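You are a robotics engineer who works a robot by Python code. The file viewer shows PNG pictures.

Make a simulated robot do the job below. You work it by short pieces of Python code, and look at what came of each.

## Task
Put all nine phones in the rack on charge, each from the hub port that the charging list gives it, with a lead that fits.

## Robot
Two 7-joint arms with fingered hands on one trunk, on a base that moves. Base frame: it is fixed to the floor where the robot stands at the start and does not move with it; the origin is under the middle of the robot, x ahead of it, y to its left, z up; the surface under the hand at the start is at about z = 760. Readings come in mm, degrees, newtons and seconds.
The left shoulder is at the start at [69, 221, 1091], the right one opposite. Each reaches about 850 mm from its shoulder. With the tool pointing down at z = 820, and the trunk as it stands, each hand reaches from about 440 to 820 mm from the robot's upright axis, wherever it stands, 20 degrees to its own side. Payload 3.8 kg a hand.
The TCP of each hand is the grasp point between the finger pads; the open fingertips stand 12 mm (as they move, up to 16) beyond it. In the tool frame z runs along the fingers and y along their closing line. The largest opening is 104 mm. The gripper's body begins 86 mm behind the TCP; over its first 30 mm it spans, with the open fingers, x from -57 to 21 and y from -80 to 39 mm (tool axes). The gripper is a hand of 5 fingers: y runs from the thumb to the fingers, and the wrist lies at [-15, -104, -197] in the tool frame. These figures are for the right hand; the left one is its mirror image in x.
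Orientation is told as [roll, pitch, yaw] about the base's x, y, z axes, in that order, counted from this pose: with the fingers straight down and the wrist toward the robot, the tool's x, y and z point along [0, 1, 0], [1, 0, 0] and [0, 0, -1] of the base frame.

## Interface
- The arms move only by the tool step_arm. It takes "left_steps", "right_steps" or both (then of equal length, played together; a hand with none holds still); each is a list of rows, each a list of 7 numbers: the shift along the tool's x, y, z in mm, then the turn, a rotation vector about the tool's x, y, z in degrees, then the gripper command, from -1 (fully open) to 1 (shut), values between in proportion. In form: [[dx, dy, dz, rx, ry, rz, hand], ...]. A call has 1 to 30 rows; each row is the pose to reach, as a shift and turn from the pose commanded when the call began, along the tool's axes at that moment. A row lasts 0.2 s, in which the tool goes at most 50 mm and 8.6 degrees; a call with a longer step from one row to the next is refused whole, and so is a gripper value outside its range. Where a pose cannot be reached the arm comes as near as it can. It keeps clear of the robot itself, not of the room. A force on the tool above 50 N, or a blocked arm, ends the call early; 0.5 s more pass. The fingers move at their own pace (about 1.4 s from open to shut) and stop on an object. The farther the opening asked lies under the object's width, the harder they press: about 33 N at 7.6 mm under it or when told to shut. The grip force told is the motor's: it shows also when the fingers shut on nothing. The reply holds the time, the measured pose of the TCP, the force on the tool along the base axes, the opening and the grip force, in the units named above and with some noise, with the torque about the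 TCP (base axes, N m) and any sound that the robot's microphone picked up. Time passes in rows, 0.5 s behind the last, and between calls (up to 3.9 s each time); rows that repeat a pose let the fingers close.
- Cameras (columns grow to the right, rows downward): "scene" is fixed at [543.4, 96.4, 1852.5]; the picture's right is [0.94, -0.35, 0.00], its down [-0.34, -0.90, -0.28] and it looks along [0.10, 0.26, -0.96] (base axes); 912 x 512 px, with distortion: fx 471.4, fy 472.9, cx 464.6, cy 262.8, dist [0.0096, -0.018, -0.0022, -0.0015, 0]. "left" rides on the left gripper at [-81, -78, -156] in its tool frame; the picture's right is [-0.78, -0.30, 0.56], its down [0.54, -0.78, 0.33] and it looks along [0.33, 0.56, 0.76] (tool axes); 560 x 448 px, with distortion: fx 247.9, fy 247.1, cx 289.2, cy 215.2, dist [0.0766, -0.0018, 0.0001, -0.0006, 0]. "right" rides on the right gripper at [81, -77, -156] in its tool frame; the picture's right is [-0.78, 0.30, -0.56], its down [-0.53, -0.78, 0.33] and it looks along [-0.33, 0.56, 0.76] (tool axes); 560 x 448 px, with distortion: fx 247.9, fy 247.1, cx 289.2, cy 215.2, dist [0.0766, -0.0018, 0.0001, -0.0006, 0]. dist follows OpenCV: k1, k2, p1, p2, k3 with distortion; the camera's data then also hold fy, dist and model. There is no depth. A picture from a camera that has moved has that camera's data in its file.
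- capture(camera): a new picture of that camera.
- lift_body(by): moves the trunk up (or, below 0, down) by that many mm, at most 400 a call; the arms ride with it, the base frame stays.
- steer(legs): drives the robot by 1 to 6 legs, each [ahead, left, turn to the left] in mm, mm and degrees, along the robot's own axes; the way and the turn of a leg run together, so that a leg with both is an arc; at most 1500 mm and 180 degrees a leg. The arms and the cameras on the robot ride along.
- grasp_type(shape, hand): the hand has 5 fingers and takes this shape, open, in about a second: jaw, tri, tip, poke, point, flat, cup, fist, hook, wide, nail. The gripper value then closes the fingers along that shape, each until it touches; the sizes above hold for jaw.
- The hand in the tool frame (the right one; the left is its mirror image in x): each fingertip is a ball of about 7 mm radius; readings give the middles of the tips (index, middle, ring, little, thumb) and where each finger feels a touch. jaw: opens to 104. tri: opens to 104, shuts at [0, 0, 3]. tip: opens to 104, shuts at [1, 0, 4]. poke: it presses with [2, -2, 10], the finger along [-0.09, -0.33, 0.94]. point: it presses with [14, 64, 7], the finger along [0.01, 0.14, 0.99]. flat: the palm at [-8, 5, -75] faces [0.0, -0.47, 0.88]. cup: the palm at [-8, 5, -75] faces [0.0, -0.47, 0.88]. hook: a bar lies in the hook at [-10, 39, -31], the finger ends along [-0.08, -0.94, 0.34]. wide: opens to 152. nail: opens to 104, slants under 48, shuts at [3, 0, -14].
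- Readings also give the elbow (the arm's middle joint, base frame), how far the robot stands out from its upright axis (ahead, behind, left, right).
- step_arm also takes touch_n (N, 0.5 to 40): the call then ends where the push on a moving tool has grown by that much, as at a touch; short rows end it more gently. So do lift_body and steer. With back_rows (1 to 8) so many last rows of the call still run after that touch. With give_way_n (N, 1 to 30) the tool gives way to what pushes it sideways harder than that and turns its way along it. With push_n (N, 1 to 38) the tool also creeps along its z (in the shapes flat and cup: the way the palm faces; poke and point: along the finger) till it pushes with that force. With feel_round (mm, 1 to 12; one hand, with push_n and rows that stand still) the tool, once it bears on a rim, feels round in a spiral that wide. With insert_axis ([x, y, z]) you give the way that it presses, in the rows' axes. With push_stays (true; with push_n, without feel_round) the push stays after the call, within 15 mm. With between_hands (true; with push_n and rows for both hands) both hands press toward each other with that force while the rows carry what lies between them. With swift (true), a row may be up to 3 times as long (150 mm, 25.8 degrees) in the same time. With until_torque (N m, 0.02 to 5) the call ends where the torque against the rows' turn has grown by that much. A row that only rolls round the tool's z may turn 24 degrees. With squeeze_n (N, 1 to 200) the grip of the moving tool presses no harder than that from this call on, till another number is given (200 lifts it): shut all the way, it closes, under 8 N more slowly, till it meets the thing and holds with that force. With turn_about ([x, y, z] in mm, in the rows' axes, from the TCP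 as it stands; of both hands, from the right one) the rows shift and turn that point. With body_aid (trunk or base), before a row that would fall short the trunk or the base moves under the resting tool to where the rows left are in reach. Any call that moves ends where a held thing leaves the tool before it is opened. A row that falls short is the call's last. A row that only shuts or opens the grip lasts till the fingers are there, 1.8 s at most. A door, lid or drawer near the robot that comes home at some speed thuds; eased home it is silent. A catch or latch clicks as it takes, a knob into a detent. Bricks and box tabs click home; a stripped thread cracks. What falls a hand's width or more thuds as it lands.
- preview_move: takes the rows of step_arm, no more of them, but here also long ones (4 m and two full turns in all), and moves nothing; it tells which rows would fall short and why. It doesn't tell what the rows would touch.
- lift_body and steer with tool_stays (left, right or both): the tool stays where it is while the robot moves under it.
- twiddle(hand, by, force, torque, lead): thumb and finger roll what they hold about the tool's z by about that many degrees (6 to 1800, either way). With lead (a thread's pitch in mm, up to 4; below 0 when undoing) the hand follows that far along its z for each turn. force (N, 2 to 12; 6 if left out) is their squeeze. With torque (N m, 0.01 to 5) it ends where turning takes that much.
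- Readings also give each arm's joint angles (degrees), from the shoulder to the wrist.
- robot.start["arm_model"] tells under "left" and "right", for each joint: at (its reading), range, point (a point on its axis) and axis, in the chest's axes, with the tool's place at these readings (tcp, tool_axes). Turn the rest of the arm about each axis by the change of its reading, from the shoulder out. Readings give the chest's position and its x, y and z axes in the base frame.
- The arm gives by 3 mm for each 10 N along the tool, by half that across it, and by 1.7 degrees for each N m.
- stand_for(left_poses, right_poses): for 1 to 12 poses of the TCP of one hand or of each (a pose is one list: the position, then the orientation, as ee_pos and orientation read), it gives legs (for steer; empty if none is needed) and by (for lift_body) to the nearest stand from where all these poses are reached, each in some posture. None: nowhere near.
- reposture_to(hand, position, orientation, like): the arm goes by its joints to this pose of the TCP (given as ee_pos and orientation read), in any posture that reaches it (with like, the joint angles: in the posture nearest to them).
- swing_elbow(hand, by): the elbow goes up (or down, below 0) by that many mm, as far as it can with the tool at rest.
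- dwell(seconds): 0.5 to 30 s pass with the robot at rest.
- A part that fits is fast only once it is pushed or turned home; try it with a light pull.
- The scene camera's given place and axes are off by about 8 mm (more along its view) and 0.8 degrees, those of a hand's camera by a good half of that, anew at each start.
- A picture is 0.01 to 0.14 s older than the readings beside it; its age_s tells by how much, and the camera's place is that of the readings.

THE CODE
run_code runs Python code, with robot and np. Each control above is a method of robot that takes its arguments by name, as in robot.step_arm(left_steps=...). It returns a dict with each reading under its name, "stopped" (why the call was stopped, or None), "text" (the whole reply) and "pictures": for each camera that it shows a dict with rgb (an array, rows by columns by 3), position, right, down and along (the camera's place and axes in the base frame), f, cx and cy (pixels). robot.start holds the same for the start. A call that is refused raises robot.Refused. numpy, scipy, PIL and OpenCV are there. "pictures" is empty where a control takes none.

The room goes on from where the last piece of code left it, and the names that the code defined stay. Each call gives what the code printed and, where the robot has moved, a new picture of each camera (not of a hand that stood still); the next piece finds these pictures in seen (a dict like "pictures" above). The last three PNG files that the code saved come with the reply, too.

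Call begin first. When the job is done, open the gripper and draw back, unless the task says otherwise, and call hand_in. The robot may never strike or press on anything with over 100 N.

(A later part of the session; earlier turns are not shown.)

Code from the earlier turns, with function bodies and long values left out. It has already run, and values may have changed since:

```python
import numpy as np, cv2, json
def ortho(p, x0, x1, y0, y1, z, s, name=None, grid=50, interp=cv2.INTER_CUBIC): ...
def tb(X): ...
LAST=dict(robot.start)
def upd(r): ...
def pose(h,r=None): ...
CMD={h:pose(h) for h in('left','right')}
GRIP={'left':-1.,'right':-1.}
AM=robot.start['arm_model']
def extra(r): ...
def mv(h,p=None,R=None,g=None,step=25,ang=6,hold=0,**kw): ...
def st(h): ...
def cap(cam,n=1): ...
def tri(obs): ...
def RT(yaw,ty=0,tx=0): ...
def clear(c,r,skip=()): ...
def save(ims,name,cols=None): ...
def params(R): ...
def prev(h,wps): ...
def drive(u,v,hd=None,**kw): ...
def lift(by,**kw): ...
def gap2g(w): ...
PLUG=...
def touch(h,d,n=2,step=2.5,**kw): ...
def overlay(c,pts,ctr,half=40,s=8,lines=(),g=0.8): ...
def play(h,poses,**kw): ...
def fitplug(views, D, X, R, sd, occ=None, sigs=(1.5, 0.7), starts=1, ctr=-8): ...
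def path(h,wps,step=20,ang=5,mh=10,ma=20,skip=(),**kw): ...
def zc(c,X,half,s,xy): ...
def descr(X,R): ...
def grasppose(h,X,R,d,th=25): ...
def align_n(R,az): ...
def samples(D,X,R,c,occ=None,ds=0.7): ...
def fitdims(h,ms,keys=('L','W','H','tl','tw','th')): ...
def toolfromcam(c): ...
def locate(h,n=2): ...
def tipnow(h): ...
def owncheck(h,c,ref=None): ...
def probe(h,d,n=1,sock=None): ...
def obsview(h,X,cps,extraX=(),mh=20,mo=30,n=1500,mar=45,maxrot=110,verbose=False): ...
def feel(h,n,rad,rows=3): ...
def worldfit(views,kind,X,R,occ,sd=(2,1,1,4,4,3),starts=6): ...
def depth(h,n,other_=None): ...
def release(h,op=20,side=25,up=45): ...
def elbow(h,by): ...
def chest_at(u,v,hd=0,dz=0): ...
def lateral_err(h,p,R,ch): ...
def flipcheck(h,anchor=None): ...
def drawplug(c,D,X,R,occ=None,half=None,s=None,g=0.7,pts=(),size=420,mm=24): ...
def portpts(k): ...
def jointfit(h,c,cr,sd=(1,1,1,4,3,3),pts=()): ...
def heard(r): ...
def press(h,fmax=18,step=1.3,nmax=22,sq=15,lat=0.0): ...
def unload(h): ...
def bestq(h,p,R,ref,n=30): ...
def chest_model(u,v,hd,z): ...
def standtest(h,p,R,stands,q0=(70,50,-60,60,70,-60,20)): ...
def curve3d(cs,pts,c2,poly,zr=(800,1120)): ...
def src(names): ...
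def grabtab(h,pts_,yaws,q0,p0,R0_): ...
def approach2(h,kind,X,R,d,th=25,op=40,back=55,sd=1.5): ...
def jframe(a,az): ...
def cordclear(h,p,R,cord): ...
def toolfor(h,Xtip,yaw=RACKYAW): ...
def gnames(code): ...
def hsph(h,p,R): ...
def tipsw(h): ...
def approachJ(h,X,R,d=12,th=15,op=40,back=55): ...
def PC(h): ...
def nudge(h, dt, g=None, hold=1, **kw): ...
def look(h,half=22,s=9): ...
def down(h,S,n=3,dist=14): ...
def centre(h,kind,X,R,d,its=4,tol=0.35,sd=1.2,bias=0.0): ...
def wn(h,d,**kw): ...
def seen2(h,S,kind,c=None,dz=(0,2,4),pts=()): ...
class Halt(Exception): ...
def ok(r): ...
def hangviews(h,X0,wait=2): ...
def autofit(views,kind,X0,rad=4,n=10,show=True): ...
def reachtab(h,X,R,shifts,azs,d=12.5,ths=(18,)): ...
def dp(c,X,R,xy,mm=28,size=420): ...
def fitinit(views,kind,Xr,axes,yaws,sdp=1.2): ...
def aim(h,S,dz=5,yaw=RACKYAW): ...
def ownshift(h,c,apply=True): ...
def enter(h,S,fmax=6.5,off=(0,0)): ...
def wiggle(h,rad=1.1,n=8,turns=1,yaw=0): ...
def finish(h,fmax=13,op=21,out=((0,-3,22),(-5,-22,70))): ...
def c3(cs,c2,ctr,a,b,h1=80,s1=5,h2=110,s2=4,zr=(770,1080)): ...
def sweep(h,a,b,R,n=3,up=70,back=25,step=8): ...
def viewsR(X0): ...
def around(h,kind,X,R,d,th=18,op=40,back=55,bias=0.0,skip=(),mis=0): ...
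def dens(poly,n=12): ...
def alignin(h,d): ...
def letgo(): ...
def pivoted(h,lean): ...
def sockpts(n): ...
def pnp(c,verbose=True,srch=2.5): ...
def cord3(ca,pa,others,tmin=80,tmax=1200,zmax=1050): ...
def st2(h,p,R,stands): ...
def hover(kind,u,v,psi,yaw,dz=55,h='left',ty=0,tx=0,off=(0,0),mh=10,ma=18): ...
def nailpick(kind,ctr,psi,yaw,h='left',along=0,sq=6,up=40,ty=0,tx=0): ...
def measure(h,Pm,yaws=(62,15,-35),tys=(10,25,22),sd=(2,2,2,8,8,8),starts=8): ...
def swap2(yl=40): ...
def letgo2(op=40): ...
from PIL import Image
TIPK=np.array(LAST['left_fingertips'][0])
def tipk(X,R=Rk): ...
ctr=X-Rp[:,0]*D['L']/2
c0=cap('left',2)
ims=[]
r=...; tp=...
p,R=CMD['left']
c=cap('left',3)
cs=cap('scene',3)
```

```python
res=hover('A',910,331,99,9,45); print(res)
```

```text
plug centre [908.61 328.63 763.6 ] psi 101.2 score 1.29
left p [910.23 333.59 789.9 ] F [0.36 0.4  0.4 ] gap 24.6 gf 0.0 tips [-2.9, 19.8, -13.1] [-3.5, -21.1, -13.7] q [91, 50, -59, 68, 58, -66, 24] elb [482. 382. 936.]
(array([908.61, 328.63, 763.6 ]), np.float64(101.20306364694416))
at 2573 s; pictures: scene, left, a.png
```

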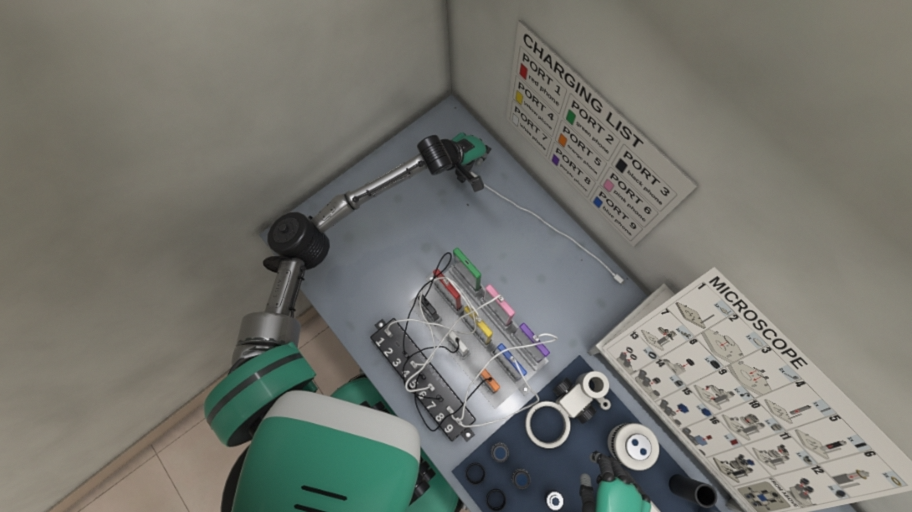

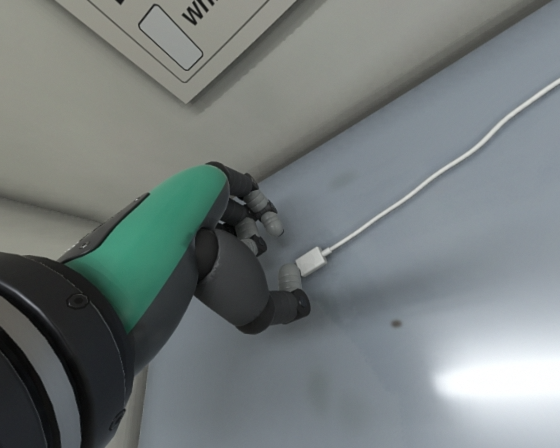

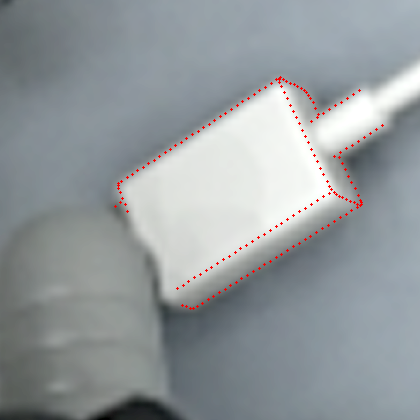

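```python
r=nailpick('A',res[0],res[1],res[1]-90,along=0,up=40)
```

```text
touch z 752.7999999999998 gap 11.3
left p [909.94 332.21 793.7 ] F [ 0.09 -0.03 -0.3 ] gap 10.4 gf 5.8 tips [-2.7, 11.3, -14.1] [-2.1, -14.1, -15.1] q [91, 49, -58, 70, 55, -68, 28] elb [479. 385. 933.]
at 2580 s; pictures: scene, left, a.png
```

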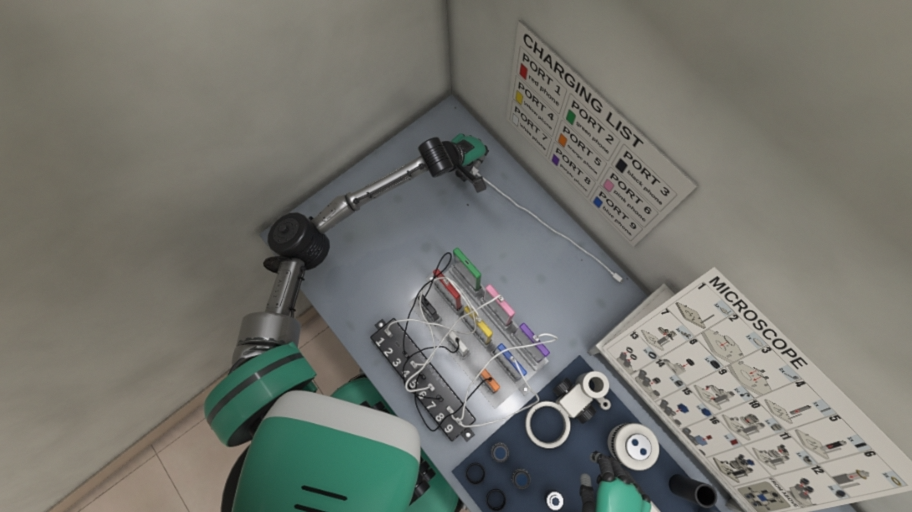

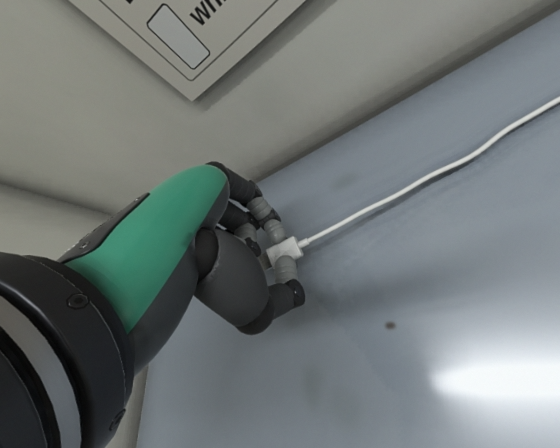

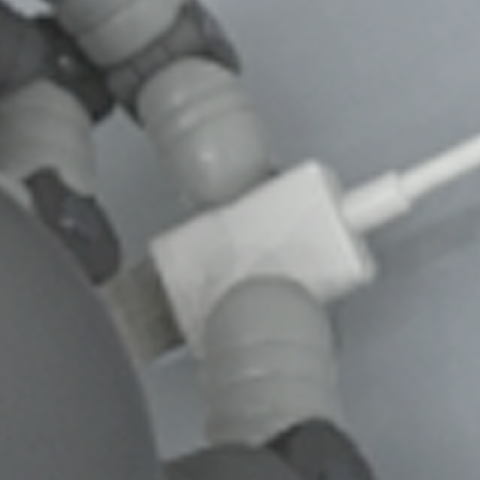

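```python
ok(path('left',[(np.array([880,375,860.]),RT(6,5,-10)),(np.array([850,405,930.]),RT(0,10,-20))],step=12,ang=5)); st('left')
ok(lift(195)); st('left'); st('right')
```

```text
left p [849.76 404.42 929.7 ] F [-0.52 -0.56 -0.5 ] gap 10.2 gf 6.0 tips [-3.8, 11.1, -14.3] [-3.1, -14.0, -14.7] q [88, 74, -48, 94, 62, -58, 14] elb [381. 454. 969.]
chest [ 169.28  -43.4  1213.8 ] pitch 4.542583203088427 [-285.0, 171.0] None
left p [ 850.81  404.68 1121.6 ] F [ 0.05 -0.76 -0.7 ] gap 10.2 gf 6.6 tips [-3.8, 11.1, -14.3] [-3.1, -14.0, -14.7] q [65, 53, -32, 75, 49, -60, 1] elb [ 384.  403. 1140.]
right p [ 629.92 -279.29 1255.1 ] F [-0.55 -0.65  0.1 ] gap 21.6 gf 0.1 tips [0.6, 16.9, 3.9] [-0.4, -19.5, 3.2] q [70, 78, -29, 116, 101, -68, 15] elb [ 286. -548. 1204.]
at 2587 s; pictures: scene, right, left
```

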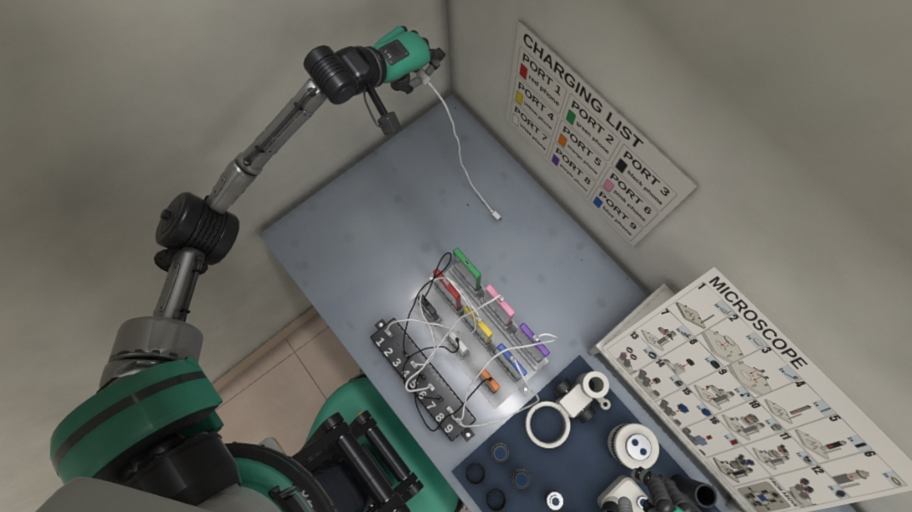

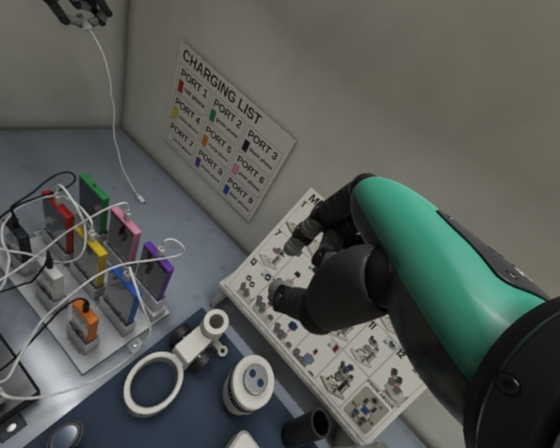

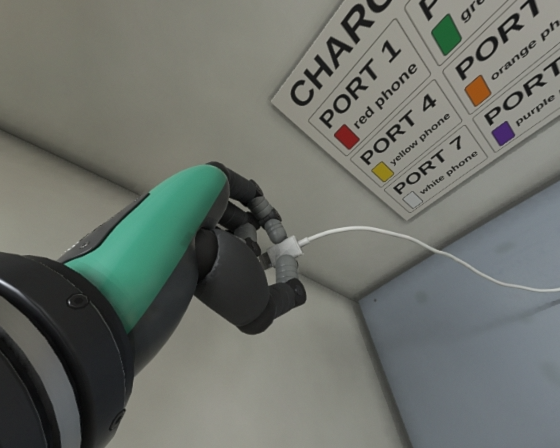

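```python
ok(path('left',[(np.array([835,385,1190.]),RT(0,10,-22)),(np.array([810,375,1250.]),RT(0,10,-26))],step=8,ang=5))
ok(path('left',[(np.array([715,350,1305.]),RT(0,10,-30))],step=10,ang=5)); st('left')
ok(drive(88,-54,0)); st('left'); st('right')
```

```text
left p [ 715.9   349.74 1305.8 ] F [-0.7  -0.17 -0.2 ] gap 9.6 gf 6.1 tips [-2.8, 10.2, -12.8] [-1.7, -14.4, -14.8] q [68, 67, -18, 107, 57, -78, 15] elb [ 325.  446. 1182.]
base (array([ 88.72, -55.98]), 0.10000000000000142) None 
left p [ 633.22  338.35 1304.2 ] F [-0.12 -0.91 -1.1 ] gap 9.6 gf 5.8 tips [-2.8, 10.2, -12.8] [-1.7, -14.4, -14.8] q [68, 67, -18, 107, 57, -78, 15] elb [ 243.  431. 1180.]
right p [ 543.67 -291.75 1255.3 ] F [0.45 0.37 0.1 ] gap 21.6 gf 0.1 tips [0.6, 16.9, 3.9] [-0.4, -19.5, 3.2] q [71, 78, -29, 116, 101, -68, 15] elb [ 202. -561. 1203.]
at 2596 s; pictures: scene, right, left
```

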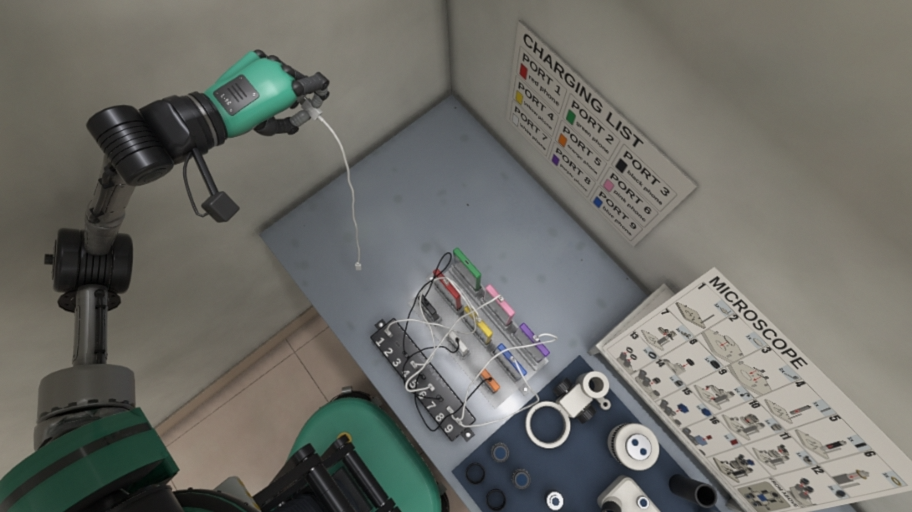

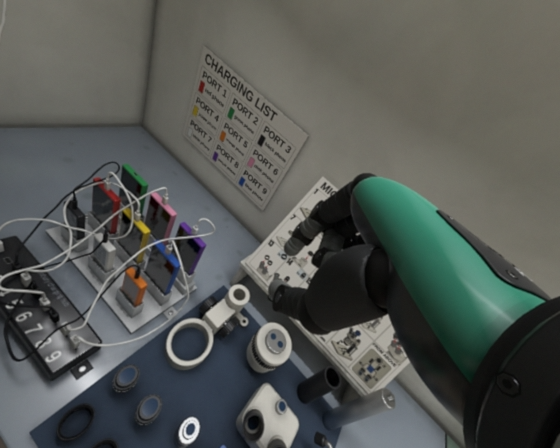

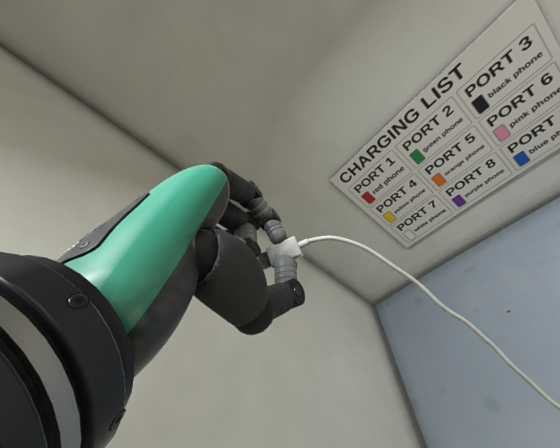

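```python
ok(path('left',[(np.array([505,245,1352.]),RT(0,10,-35))],step=10,ang=5)); st('left')
mv('right',g=gap2g(36))
ok(path('right',[(np.array([500,-100,1150.]),RT(25,15,-10)),(np.array([490,20,1085.]),RT(20,20))],step=25,ang=6)); st('right')
upd(robot.dwell(seconds=12))
c=cap('right',2); cs=cap('scene',2); X0=np.array([507,200,900.])
save([overlay(c,[X0],X0,80,4),overlay(cs,[X0],X0,80,4)],'a.png')
```

```text
left p [ 502.3   243.85 1352.1 ] F [0.54 0.02 0.  ] gap 9.9 gf 6.6 tips [-2.6, 11.0, -14.1] [-1.7, -14.4, -14.8] q [75, 70, -12, 131, 64, -95, 32] elb [ 230.  438. 1209.]
right p [ 490.6    17.76 1086.9 ] F [-0.36  0.77 -0.9 ] gap 35.3 gf 0.1 tips [0.3, 25.0, 3.8] [0.8, -25.1, 3.1] q [76, 29, -63, 122, 57, -82, 72] elb [ 381. -395. 1137.]
at 2621 s; pictures: scene, right, left, a.png
```

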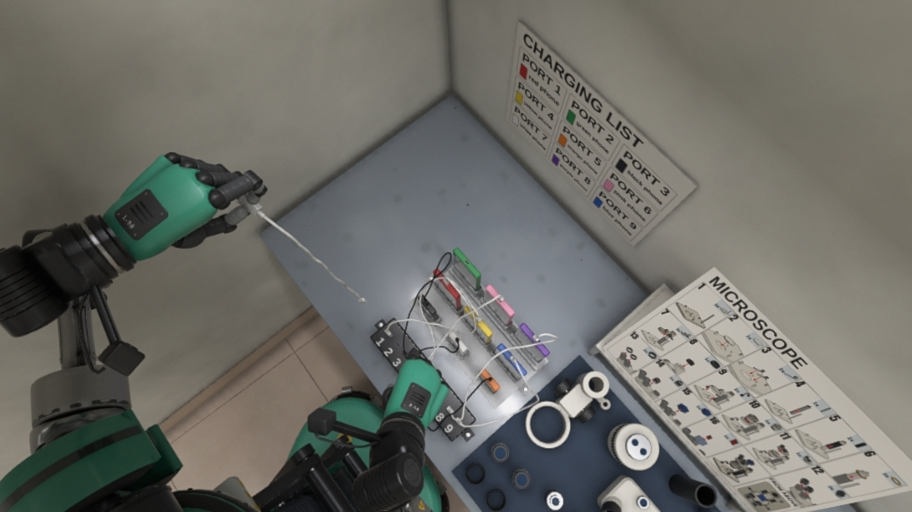

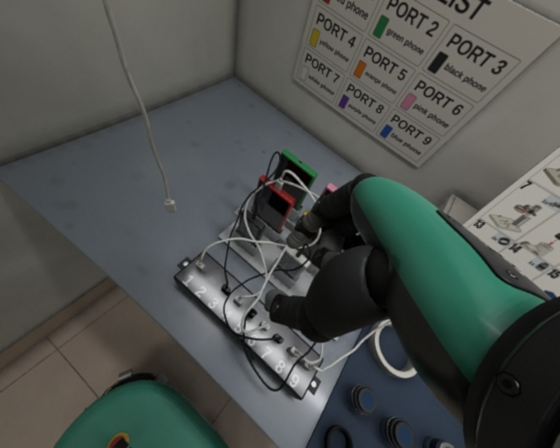

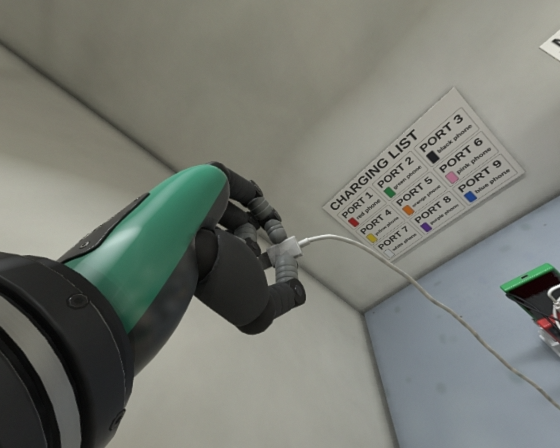

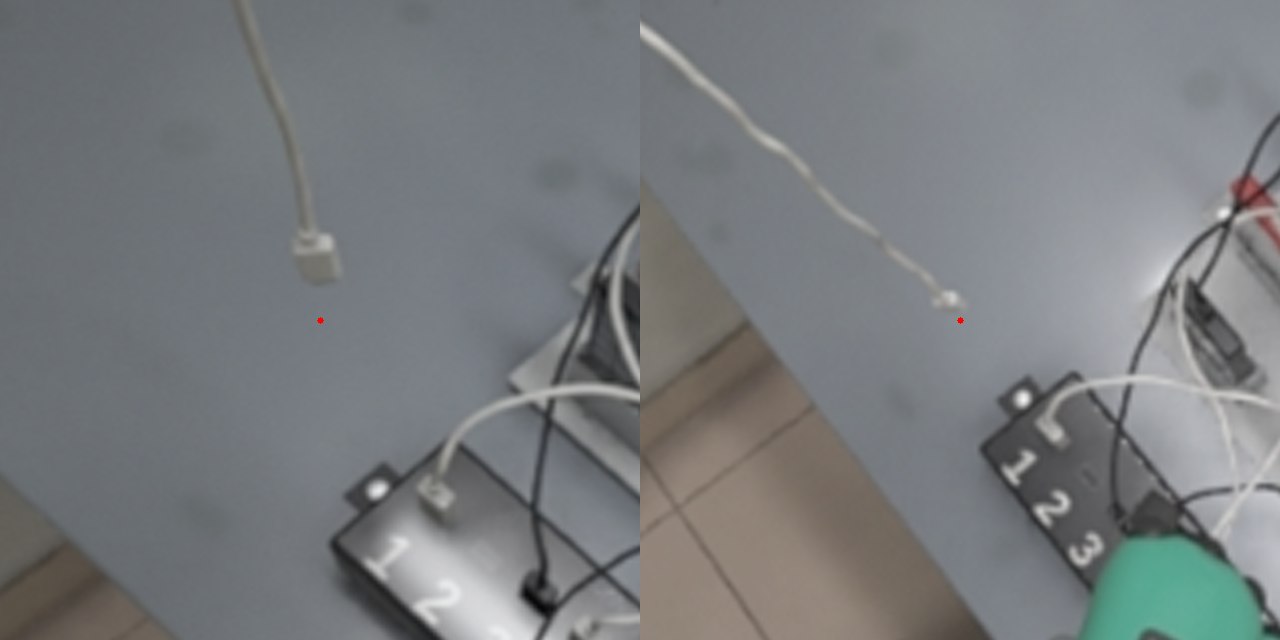

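```python
X0,e=tri([(c,zc(c,X0,80,4,(318,258))),(cs,zc(cs,X0,80,4,(948-640,300)))]); print(X0,e)
vs=hangviews('right',X0); X,R=autofit(list(vs),'C',X0); st('right')
```

```text
[510.52 198.64 941.92] [0.8, 0.5]
[(222, ' yaw 52.1'), (217, ' yaw 54.8'), (217, ' yaw 54.9')] 0.69
front [510.5 198.2 931.1] axis [ 0.06  0.03 -1.  ] yaw 52.4
right p [512.58 127.79 987.6 ] F [-0.03 -0.09 -0.2 ] gap 35.3 gf 0.1 tips [0.3, 25.0, 3.8] [0.8, -25.1, 3.1] q [65, 12, -72, 105, 37, -74, 83] elb [ 383. -306. 1076.]
at 2627 s; pictures: scene, right, a.png
```

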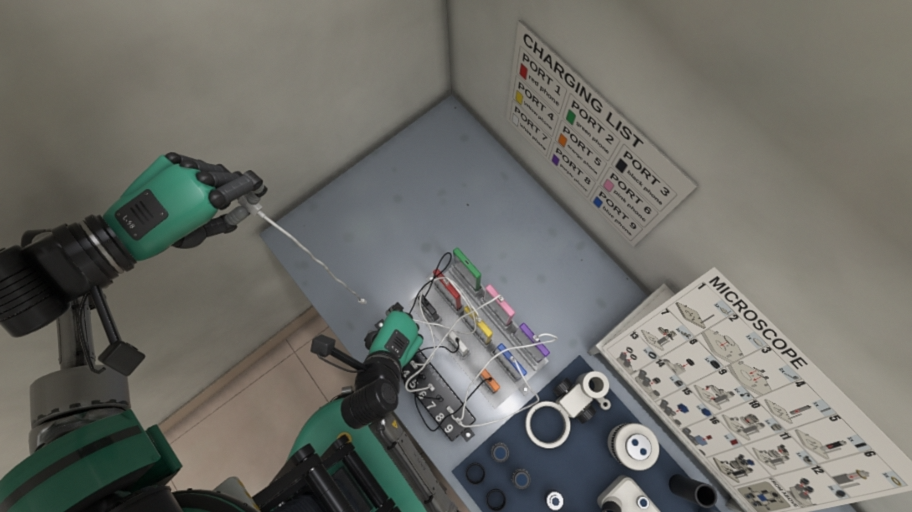

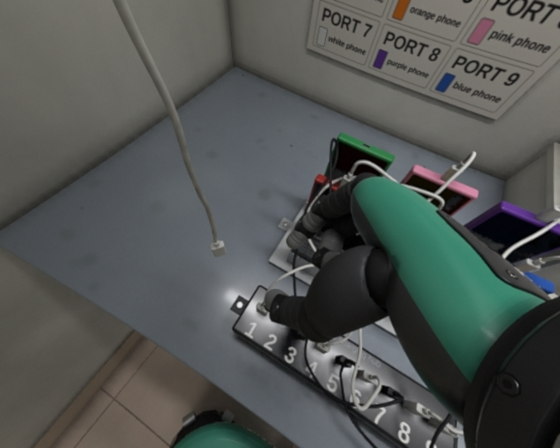

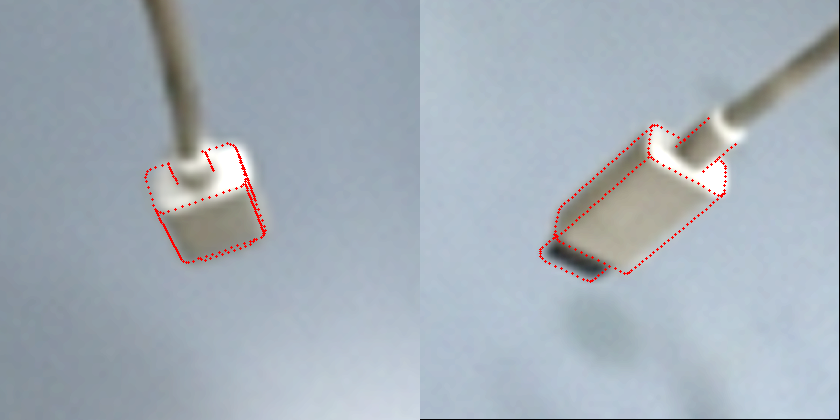

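```python
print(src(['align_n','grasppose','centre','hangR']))
print(AM['right']['range'])
for yaw in(-10,0,10):
    st2('right',(716,122,975),RT(yaw,18),[(88,-55,0,1210)]); print(clear(*hsph('right',np.array([716,122,972.]),RT(yaw,18)),('row3',)))
st2('left',(505,115,822),RT(0,-18),[(88,-55,0,1210)])
Ra=align_n(R,52); pg,Rg=grasppose('right',X,Ra,13,18); print(pg,params(Rg))
ok(path('right',[(pg-Ra[:,1]*45+[0,0,8],Rg)],ma=15)); v3=cap('right',2); st('right')
X,R,x,s_=fitplug(list(vs)+[v3],PLUG['C'],X,R,[1.5,1.5,1.5,6,4,4],None,(2,1.2,0.7),starts=6); print(descr(X,R),x,s_)
save([drawplug(v,PLUG['C'],X,R,mm=24) for v in list(vs)+[v3]],'a.png')
```

```text
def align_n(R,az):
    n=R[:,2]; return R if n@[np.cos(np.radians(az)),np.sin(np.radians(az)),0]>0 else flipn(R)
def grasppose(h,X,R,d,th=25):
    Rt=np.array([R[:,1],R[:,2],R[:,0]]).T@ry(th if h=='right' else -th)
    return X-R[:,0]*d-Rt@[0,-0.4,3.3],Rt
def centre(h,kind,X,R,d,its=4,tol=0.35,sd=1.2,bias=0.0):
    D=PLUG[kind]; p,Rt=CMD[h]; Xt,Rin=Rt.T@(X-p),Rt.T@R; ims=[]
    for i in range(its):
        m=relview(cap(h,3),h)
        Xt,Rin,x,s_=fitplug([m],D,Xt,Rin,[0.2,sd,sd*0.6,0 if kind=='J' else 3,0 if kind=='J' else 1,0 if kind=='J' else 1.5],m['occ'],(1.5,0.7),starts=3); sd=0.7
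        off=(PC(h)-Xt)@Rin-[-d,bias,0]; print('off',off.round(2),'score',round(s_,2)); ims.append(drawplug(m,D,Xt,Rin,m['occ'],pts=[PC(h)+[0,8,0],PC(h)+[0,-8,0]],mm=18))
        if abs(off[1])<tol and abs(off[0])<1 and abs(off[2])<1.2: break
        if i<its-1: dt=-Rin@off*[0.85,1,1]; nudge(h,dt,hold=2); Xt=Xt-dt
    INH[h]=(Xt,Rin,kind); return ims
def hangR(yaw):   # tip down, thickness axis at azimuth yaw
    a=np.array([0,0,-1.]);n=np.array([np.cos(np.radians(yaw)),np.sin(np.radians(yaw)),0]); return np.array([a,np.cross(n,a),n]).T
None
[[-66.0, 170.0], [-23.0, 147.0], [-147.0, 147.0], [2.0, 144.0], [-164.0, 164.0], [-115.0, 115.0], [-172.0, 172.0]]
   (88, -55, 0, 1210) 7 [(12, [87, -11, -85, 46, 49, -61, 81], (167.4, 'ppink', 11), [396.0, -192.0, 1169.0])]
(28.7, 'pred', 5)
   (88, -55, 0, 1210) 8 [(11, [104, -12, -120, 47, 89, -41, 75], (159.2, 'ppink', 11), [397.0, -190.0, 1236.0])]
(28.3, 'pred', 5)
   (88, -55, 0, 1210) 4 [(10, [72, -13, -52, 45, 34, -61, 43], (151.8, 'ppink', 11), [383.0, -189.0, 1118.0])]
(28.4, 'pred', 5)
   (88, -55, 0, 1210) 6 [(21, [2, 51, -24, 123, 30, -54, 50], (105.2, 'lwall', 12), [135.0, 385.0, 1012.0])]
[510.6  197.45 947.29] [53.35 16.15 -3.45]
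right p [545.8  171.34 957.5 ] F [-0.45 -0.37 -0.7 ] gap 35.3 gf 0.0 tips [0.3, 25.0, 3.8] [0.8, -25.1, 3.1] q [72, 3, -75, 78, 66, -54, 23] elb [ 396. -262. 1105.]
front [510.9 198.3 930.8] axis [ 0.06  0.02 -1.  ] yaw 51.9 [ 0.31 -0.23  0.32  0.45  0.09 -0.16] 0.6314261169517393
at 2630 s; pictures: scene, right, a.png
```

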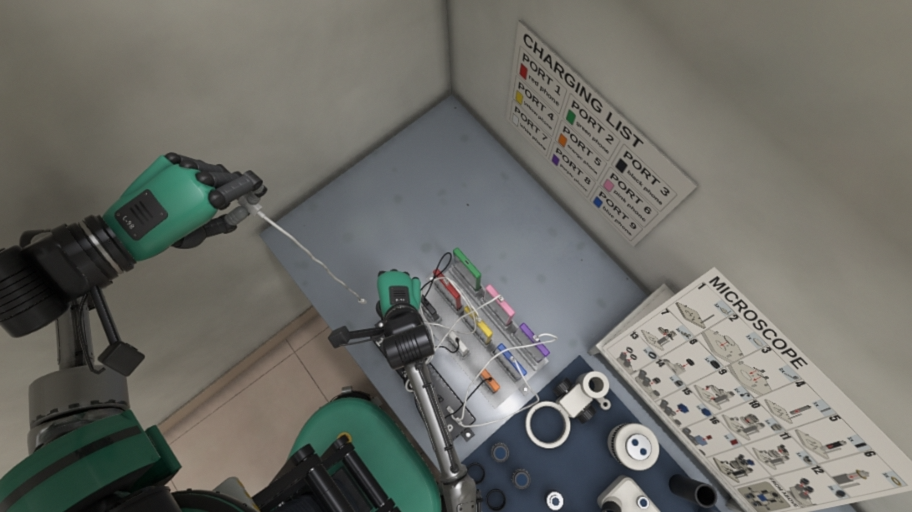

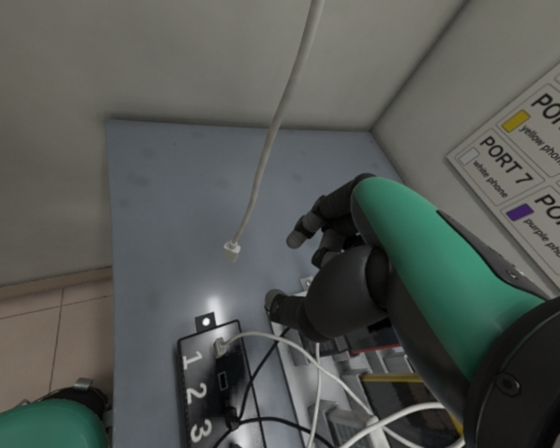

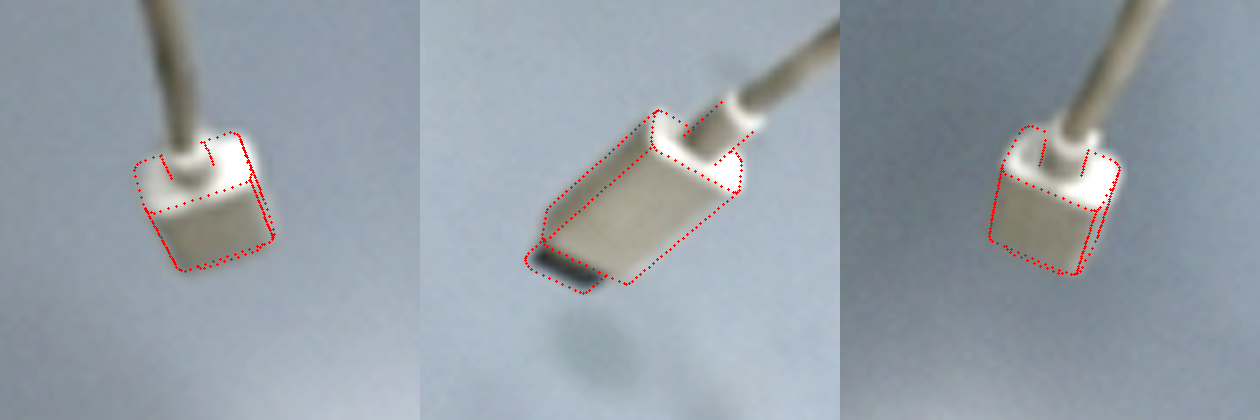

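```python
ims=around('right','C',X,align_n(R,52),12.5,th=18,back=45)
```

```text
grasp [511.01 197.6  946.51] [52.87 16.02 -3.37]
in [-0.01 -0.38 -0.29  0.81  0.37 -0.14] 0.76
off [-0.58  0.85 -0.31] score 0.85
off [-0.04 -0.22 -0.1 ] score 0.91
right p [512.16 197.51 948.  ] F [-0.07 -0.19  0.  ] gap 23.6 gf 0.1 tips [0.2, 18.0, 4.4] [0.0, -19.9, 3.7] q [70, 0, -78, 80, 60, -55, 30] elb [ 391. -249. 1100.]
at 2635 s; pictures: scene, right, a.png
```

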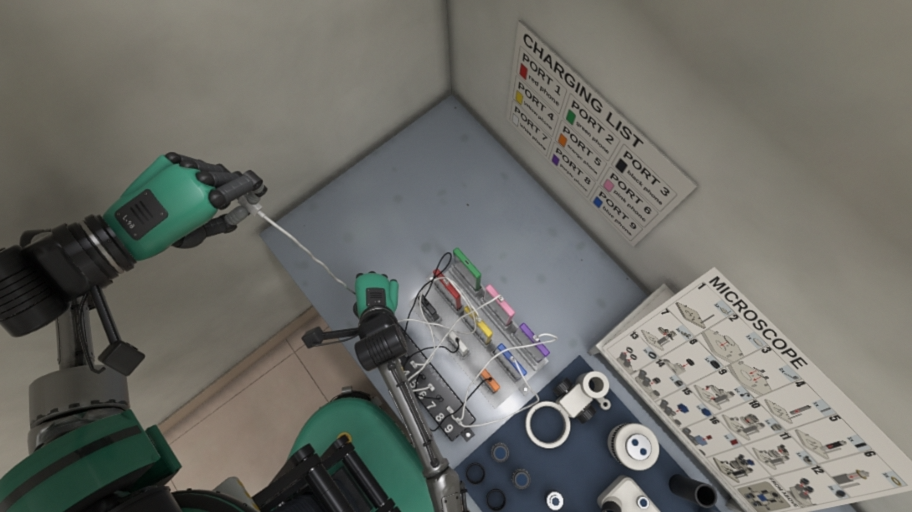

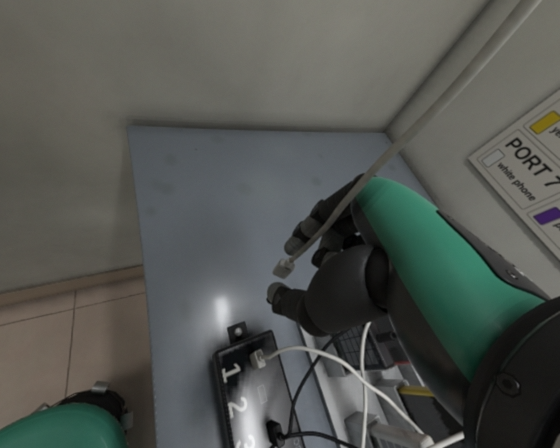

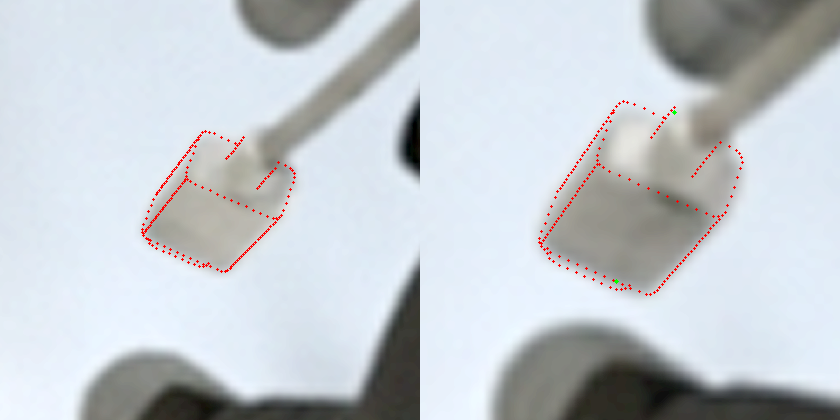

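```python
nudge('right',[0,0,0],g=1,hold=6,squeeze_n=7); alignin('right',12.5); st('right')
save([look('right')],'a.png')
```

```text
right p [512.12 197.42 948.  ] F [ 1.01 -0.15  0.3 ] gap 3.2 gf 6.9 tips [0.6, 8.6, 3.7] [0.4, -8.2, 2.3] q [70, 0, -78, 80, 60, -55, 30] elb [ 391. -249. 1100.]
3.2 6.9 [0.6, 8.6, 3.7] [0.4, -8.2, 2.3] [[0.8, 3.8, 2.3], None, None, None, [0.0, -2.1, 2.7]] shift [-0.    0.84  1.48]
at 2637 s; pictures: scene, right, a.png
```

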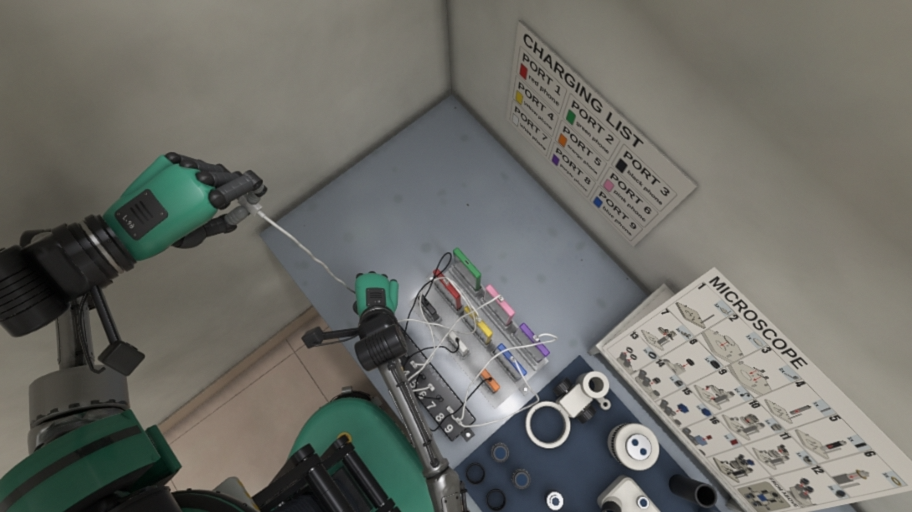

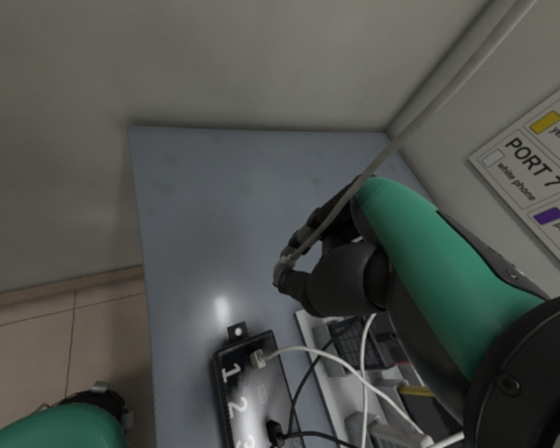

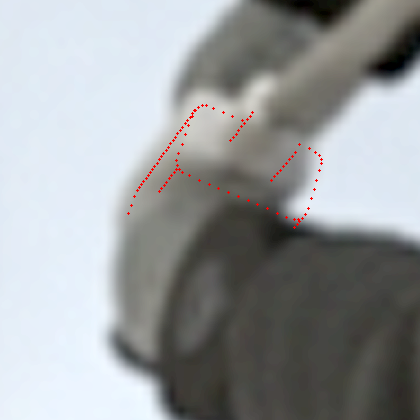

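```python
swap2(yl=35)
```

```text
left p [ 631.74  350.24 1071.4 ] F [-0.07 -0.19  0.1 ] gap 10.0 gf 6.0 tips [-4.0, 10.3, -14.0] [-3.2, -15.0, -15.1] q [15, 42, 23, 105, 60, -70, 34] elb [ 185.  370. 1011.]
right p [ 548.47   71.71 1169.9 ] F [-0.3   0.64 -0.7 ] gap 4.9 gf 6.5 tips [0.6, 8.6, 3.7] [0.4, -8.2, 2.3] q [103, 4, -74, 94, 58, -93, 32] elb [ 415. -271. 1265.]
left p [549.87 239.35 939.2 ] F [ 0.69  1.03 -0.5 ] gap 10.0 gf 5.7 tips [-4.0, 10.3, -14.0] [-3.2, -15.0, -15.1] q [-16, 12, 26, 121, 64, -46, 31] elb [ 50. 234. 936.]
right p [ 552.76  191.37 1304.9 ] F [-0.17 -0.47 -0.3 ] gap 4.9 gf 6.6 tips [0.6, 8.6, 3.7] [0.4, -8.2, 2.3] q [132, -14, -88, 76, 61, -72, 9] elb [ 343. -178. 1383.]
at 2647 s; pictures: scene, right, left
```

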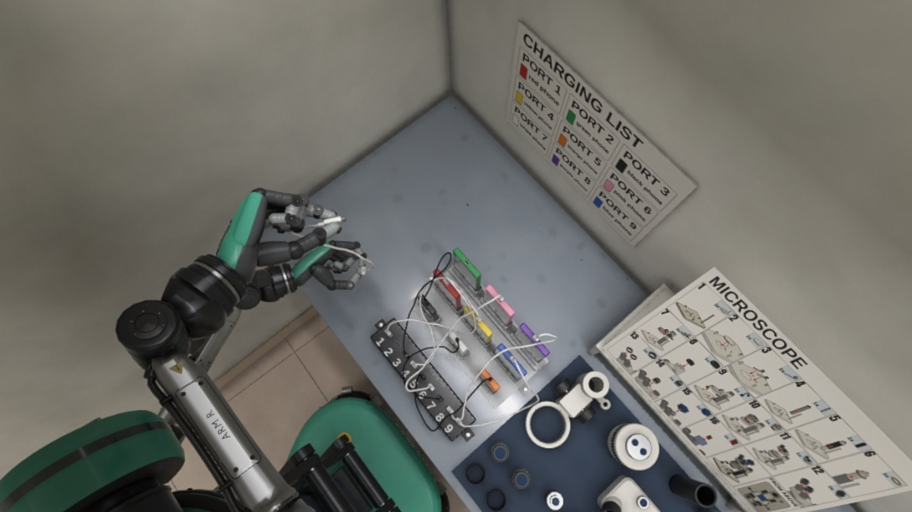

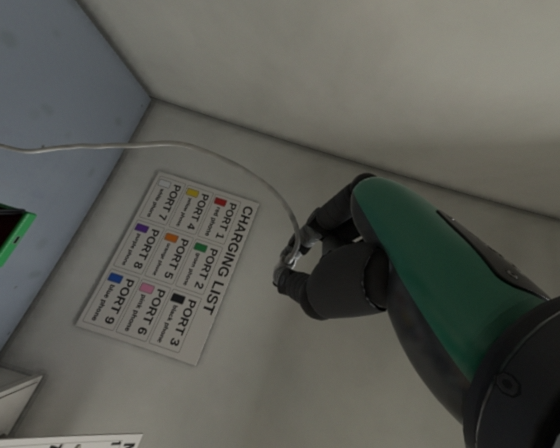

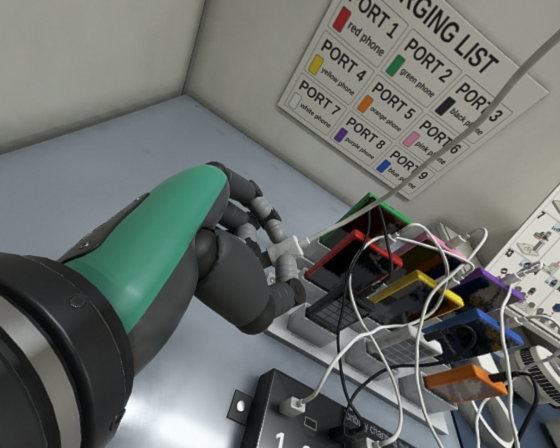

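```python
letgo2(op=40)
c=cap('left',2); cs=cap('scene',2); X0=np.array([515,222,910.])
save([overlay(c,[X0],X0,80,4),overlay(cs,[X0],X0,80,4),look('right')],'a.png')
```

```text
left p [ 525.34  360.41 1000.2 ] F [-0.07 -0.19 -0.3 ] gap 40.6 gf 0.1 tips [-1.0, 27.4, -14.1] [-2.0, -27.9, -15.9] q [-4, 62, 26, 109, 80, -77, -12] elb [ 132.  429. 1083.]
right p [ 552.32  191.31 1305.  ] F [-0.44 -1.22 -0.1 ] gap 4.9 gf 6.6 tips [0.6, 8.6, 3.7] [0.4, -8.2, 2.3] q [132, -14, -88, 76, 61, -72, 9] elb [ 343. -178. 1383.]
4.9 6.9 [0.6, 8.6, 3.7] [0.4, -8.2, 2.3] [[0.5, 3.9, 2.5], None, None, None, [0.5, -1.8, 3.3]] shift [ 0.   -0.21 -0.1 ]
at 2670 s; pictures: scene, left, a.png
```

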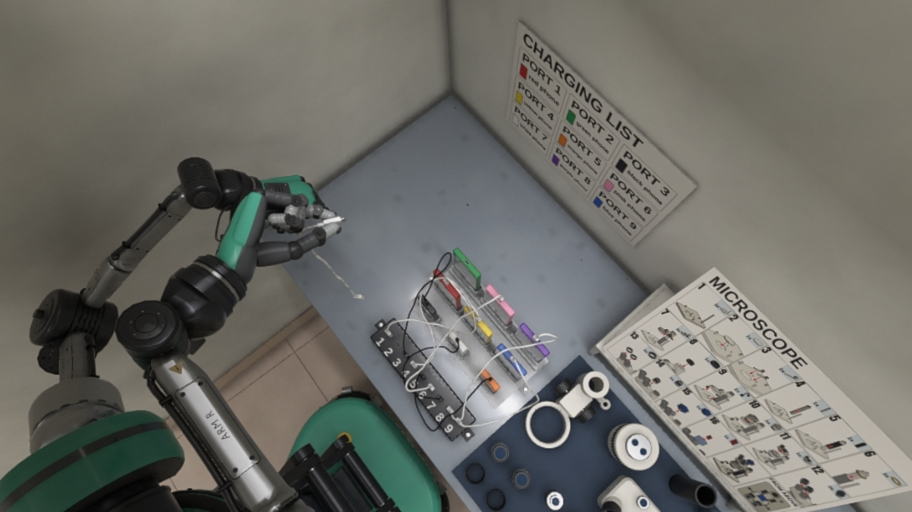

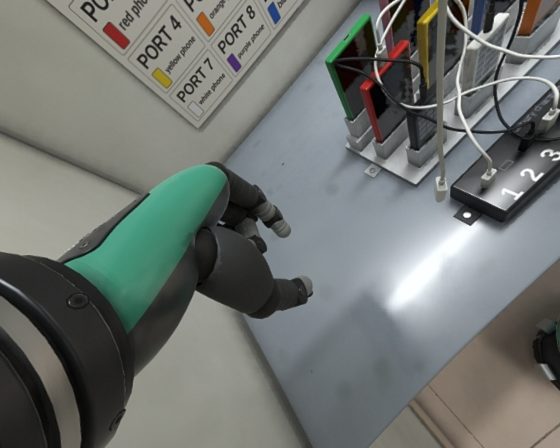

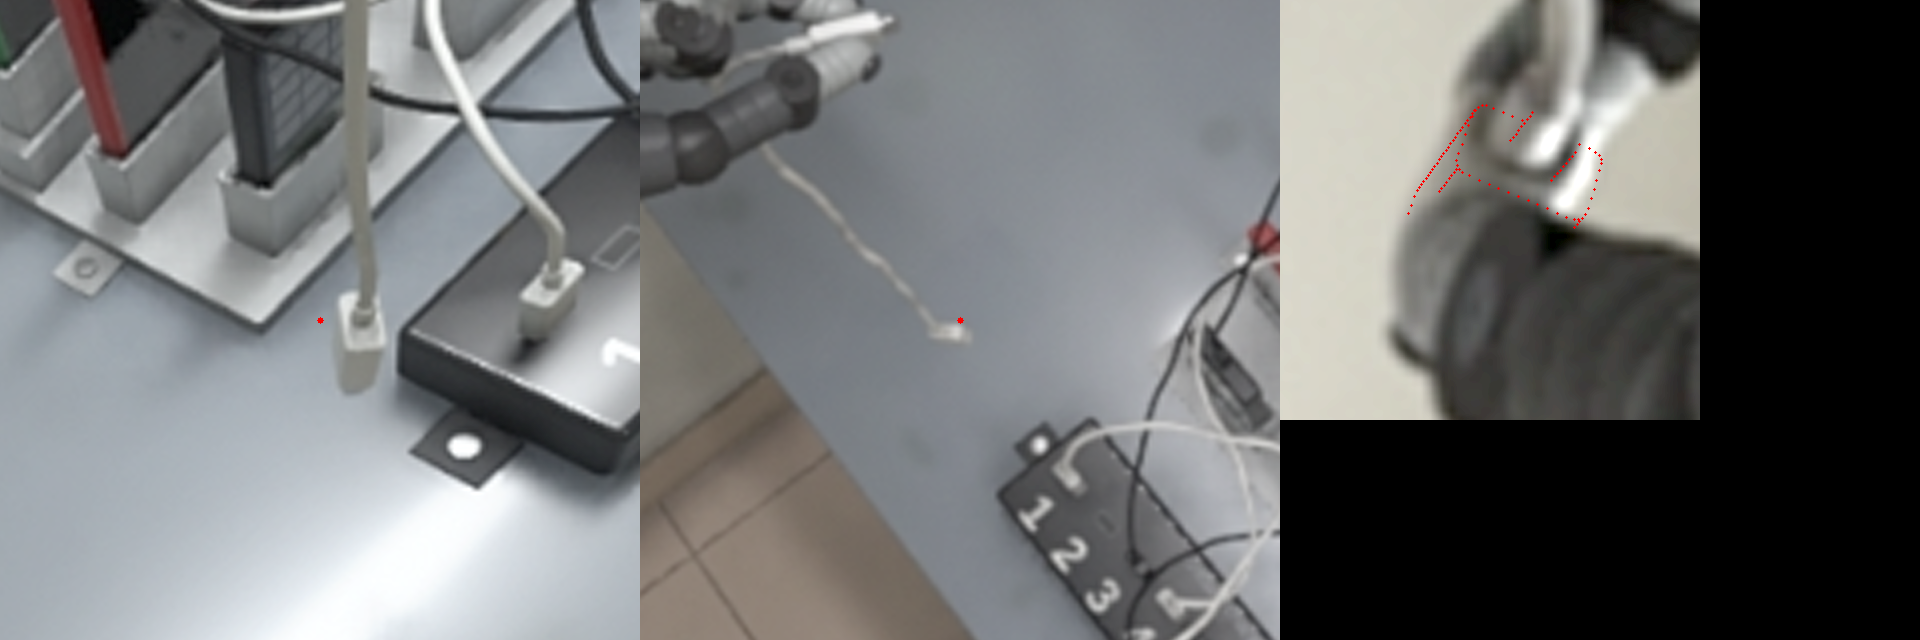

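```python
X0,e=tri([(c,zc(c,X0,80,4,(360,348))),(cs,zc(cs,X0,80,4,(952-640,333)))]); print(X0,e)
vs=hangviews('left',X0); vs=list(vs)+[c]; X,R=autofit(vs,'A',X0); st('left')
```

```text
[506.65 221.06 902.53] [1.2, 0.5]
[(539, ' yaw 67.1'), (529, ' yaw 53.4'), (517, ' yaw 68.2')] 0.84
front [475.7 230.4 904.2] axis [-0.61  0.28 -0.74] yaw 68.9
left p [506.45 291.33 947.9 ] F [-0.22 -0.03 -0.2 ] gap 35.3 gf 0.1 tips [0.0, 24.9, 4.4] [-0.2, -25.7, 3.0] q [-6, 51, 22, 109, 84, -76, 2] elb [ 116.  402. 1034.]
at 2676 s; pictures: scene, left, a.png
```

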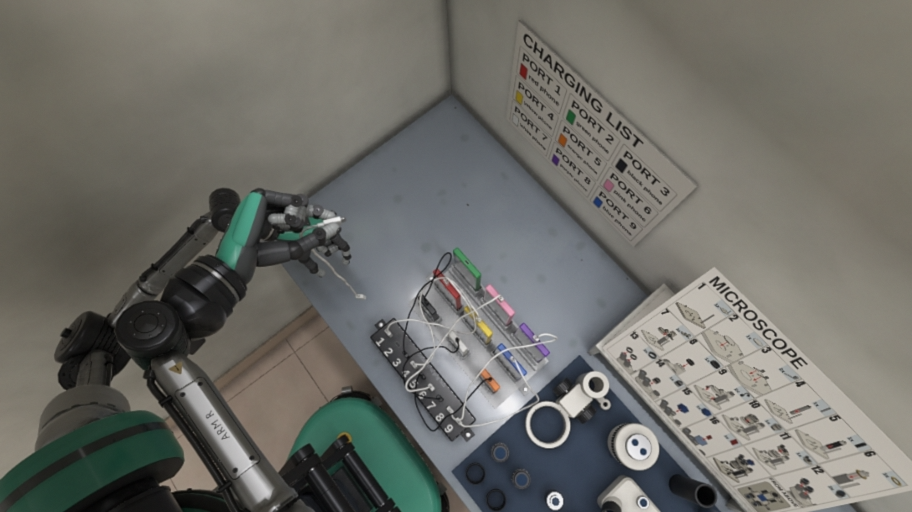

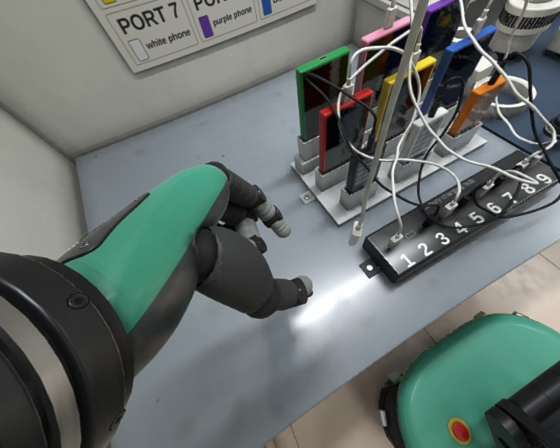

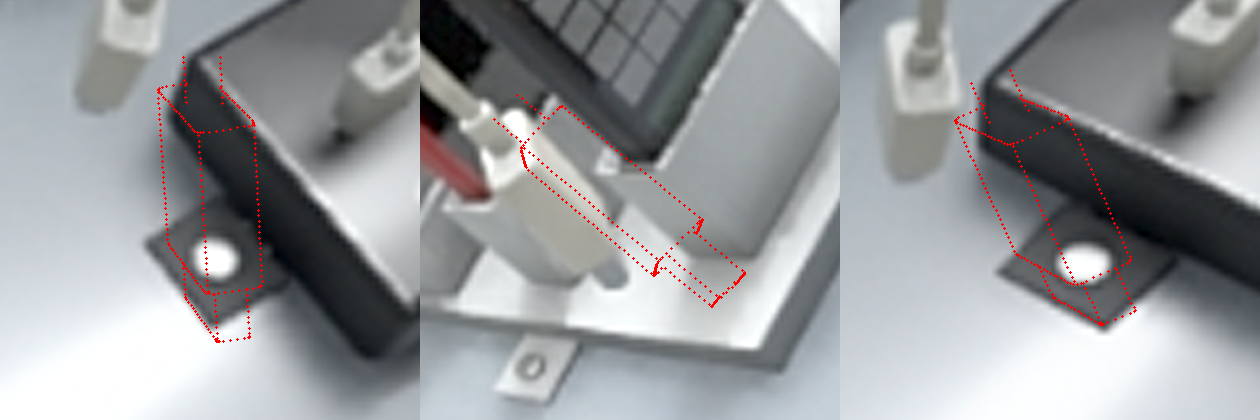

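```python
save([overlay(v,[],X0,30,7,g=1.0) for v in vs],'a.png'); print([v['position'].round() for v in vs])
```

```text
[array([ 434.,  310., 1131.]), array([ 341.,  304., 1026.]), array([ 423.,  327., 1166.])]
at 2676 s; pictures: a.png
```

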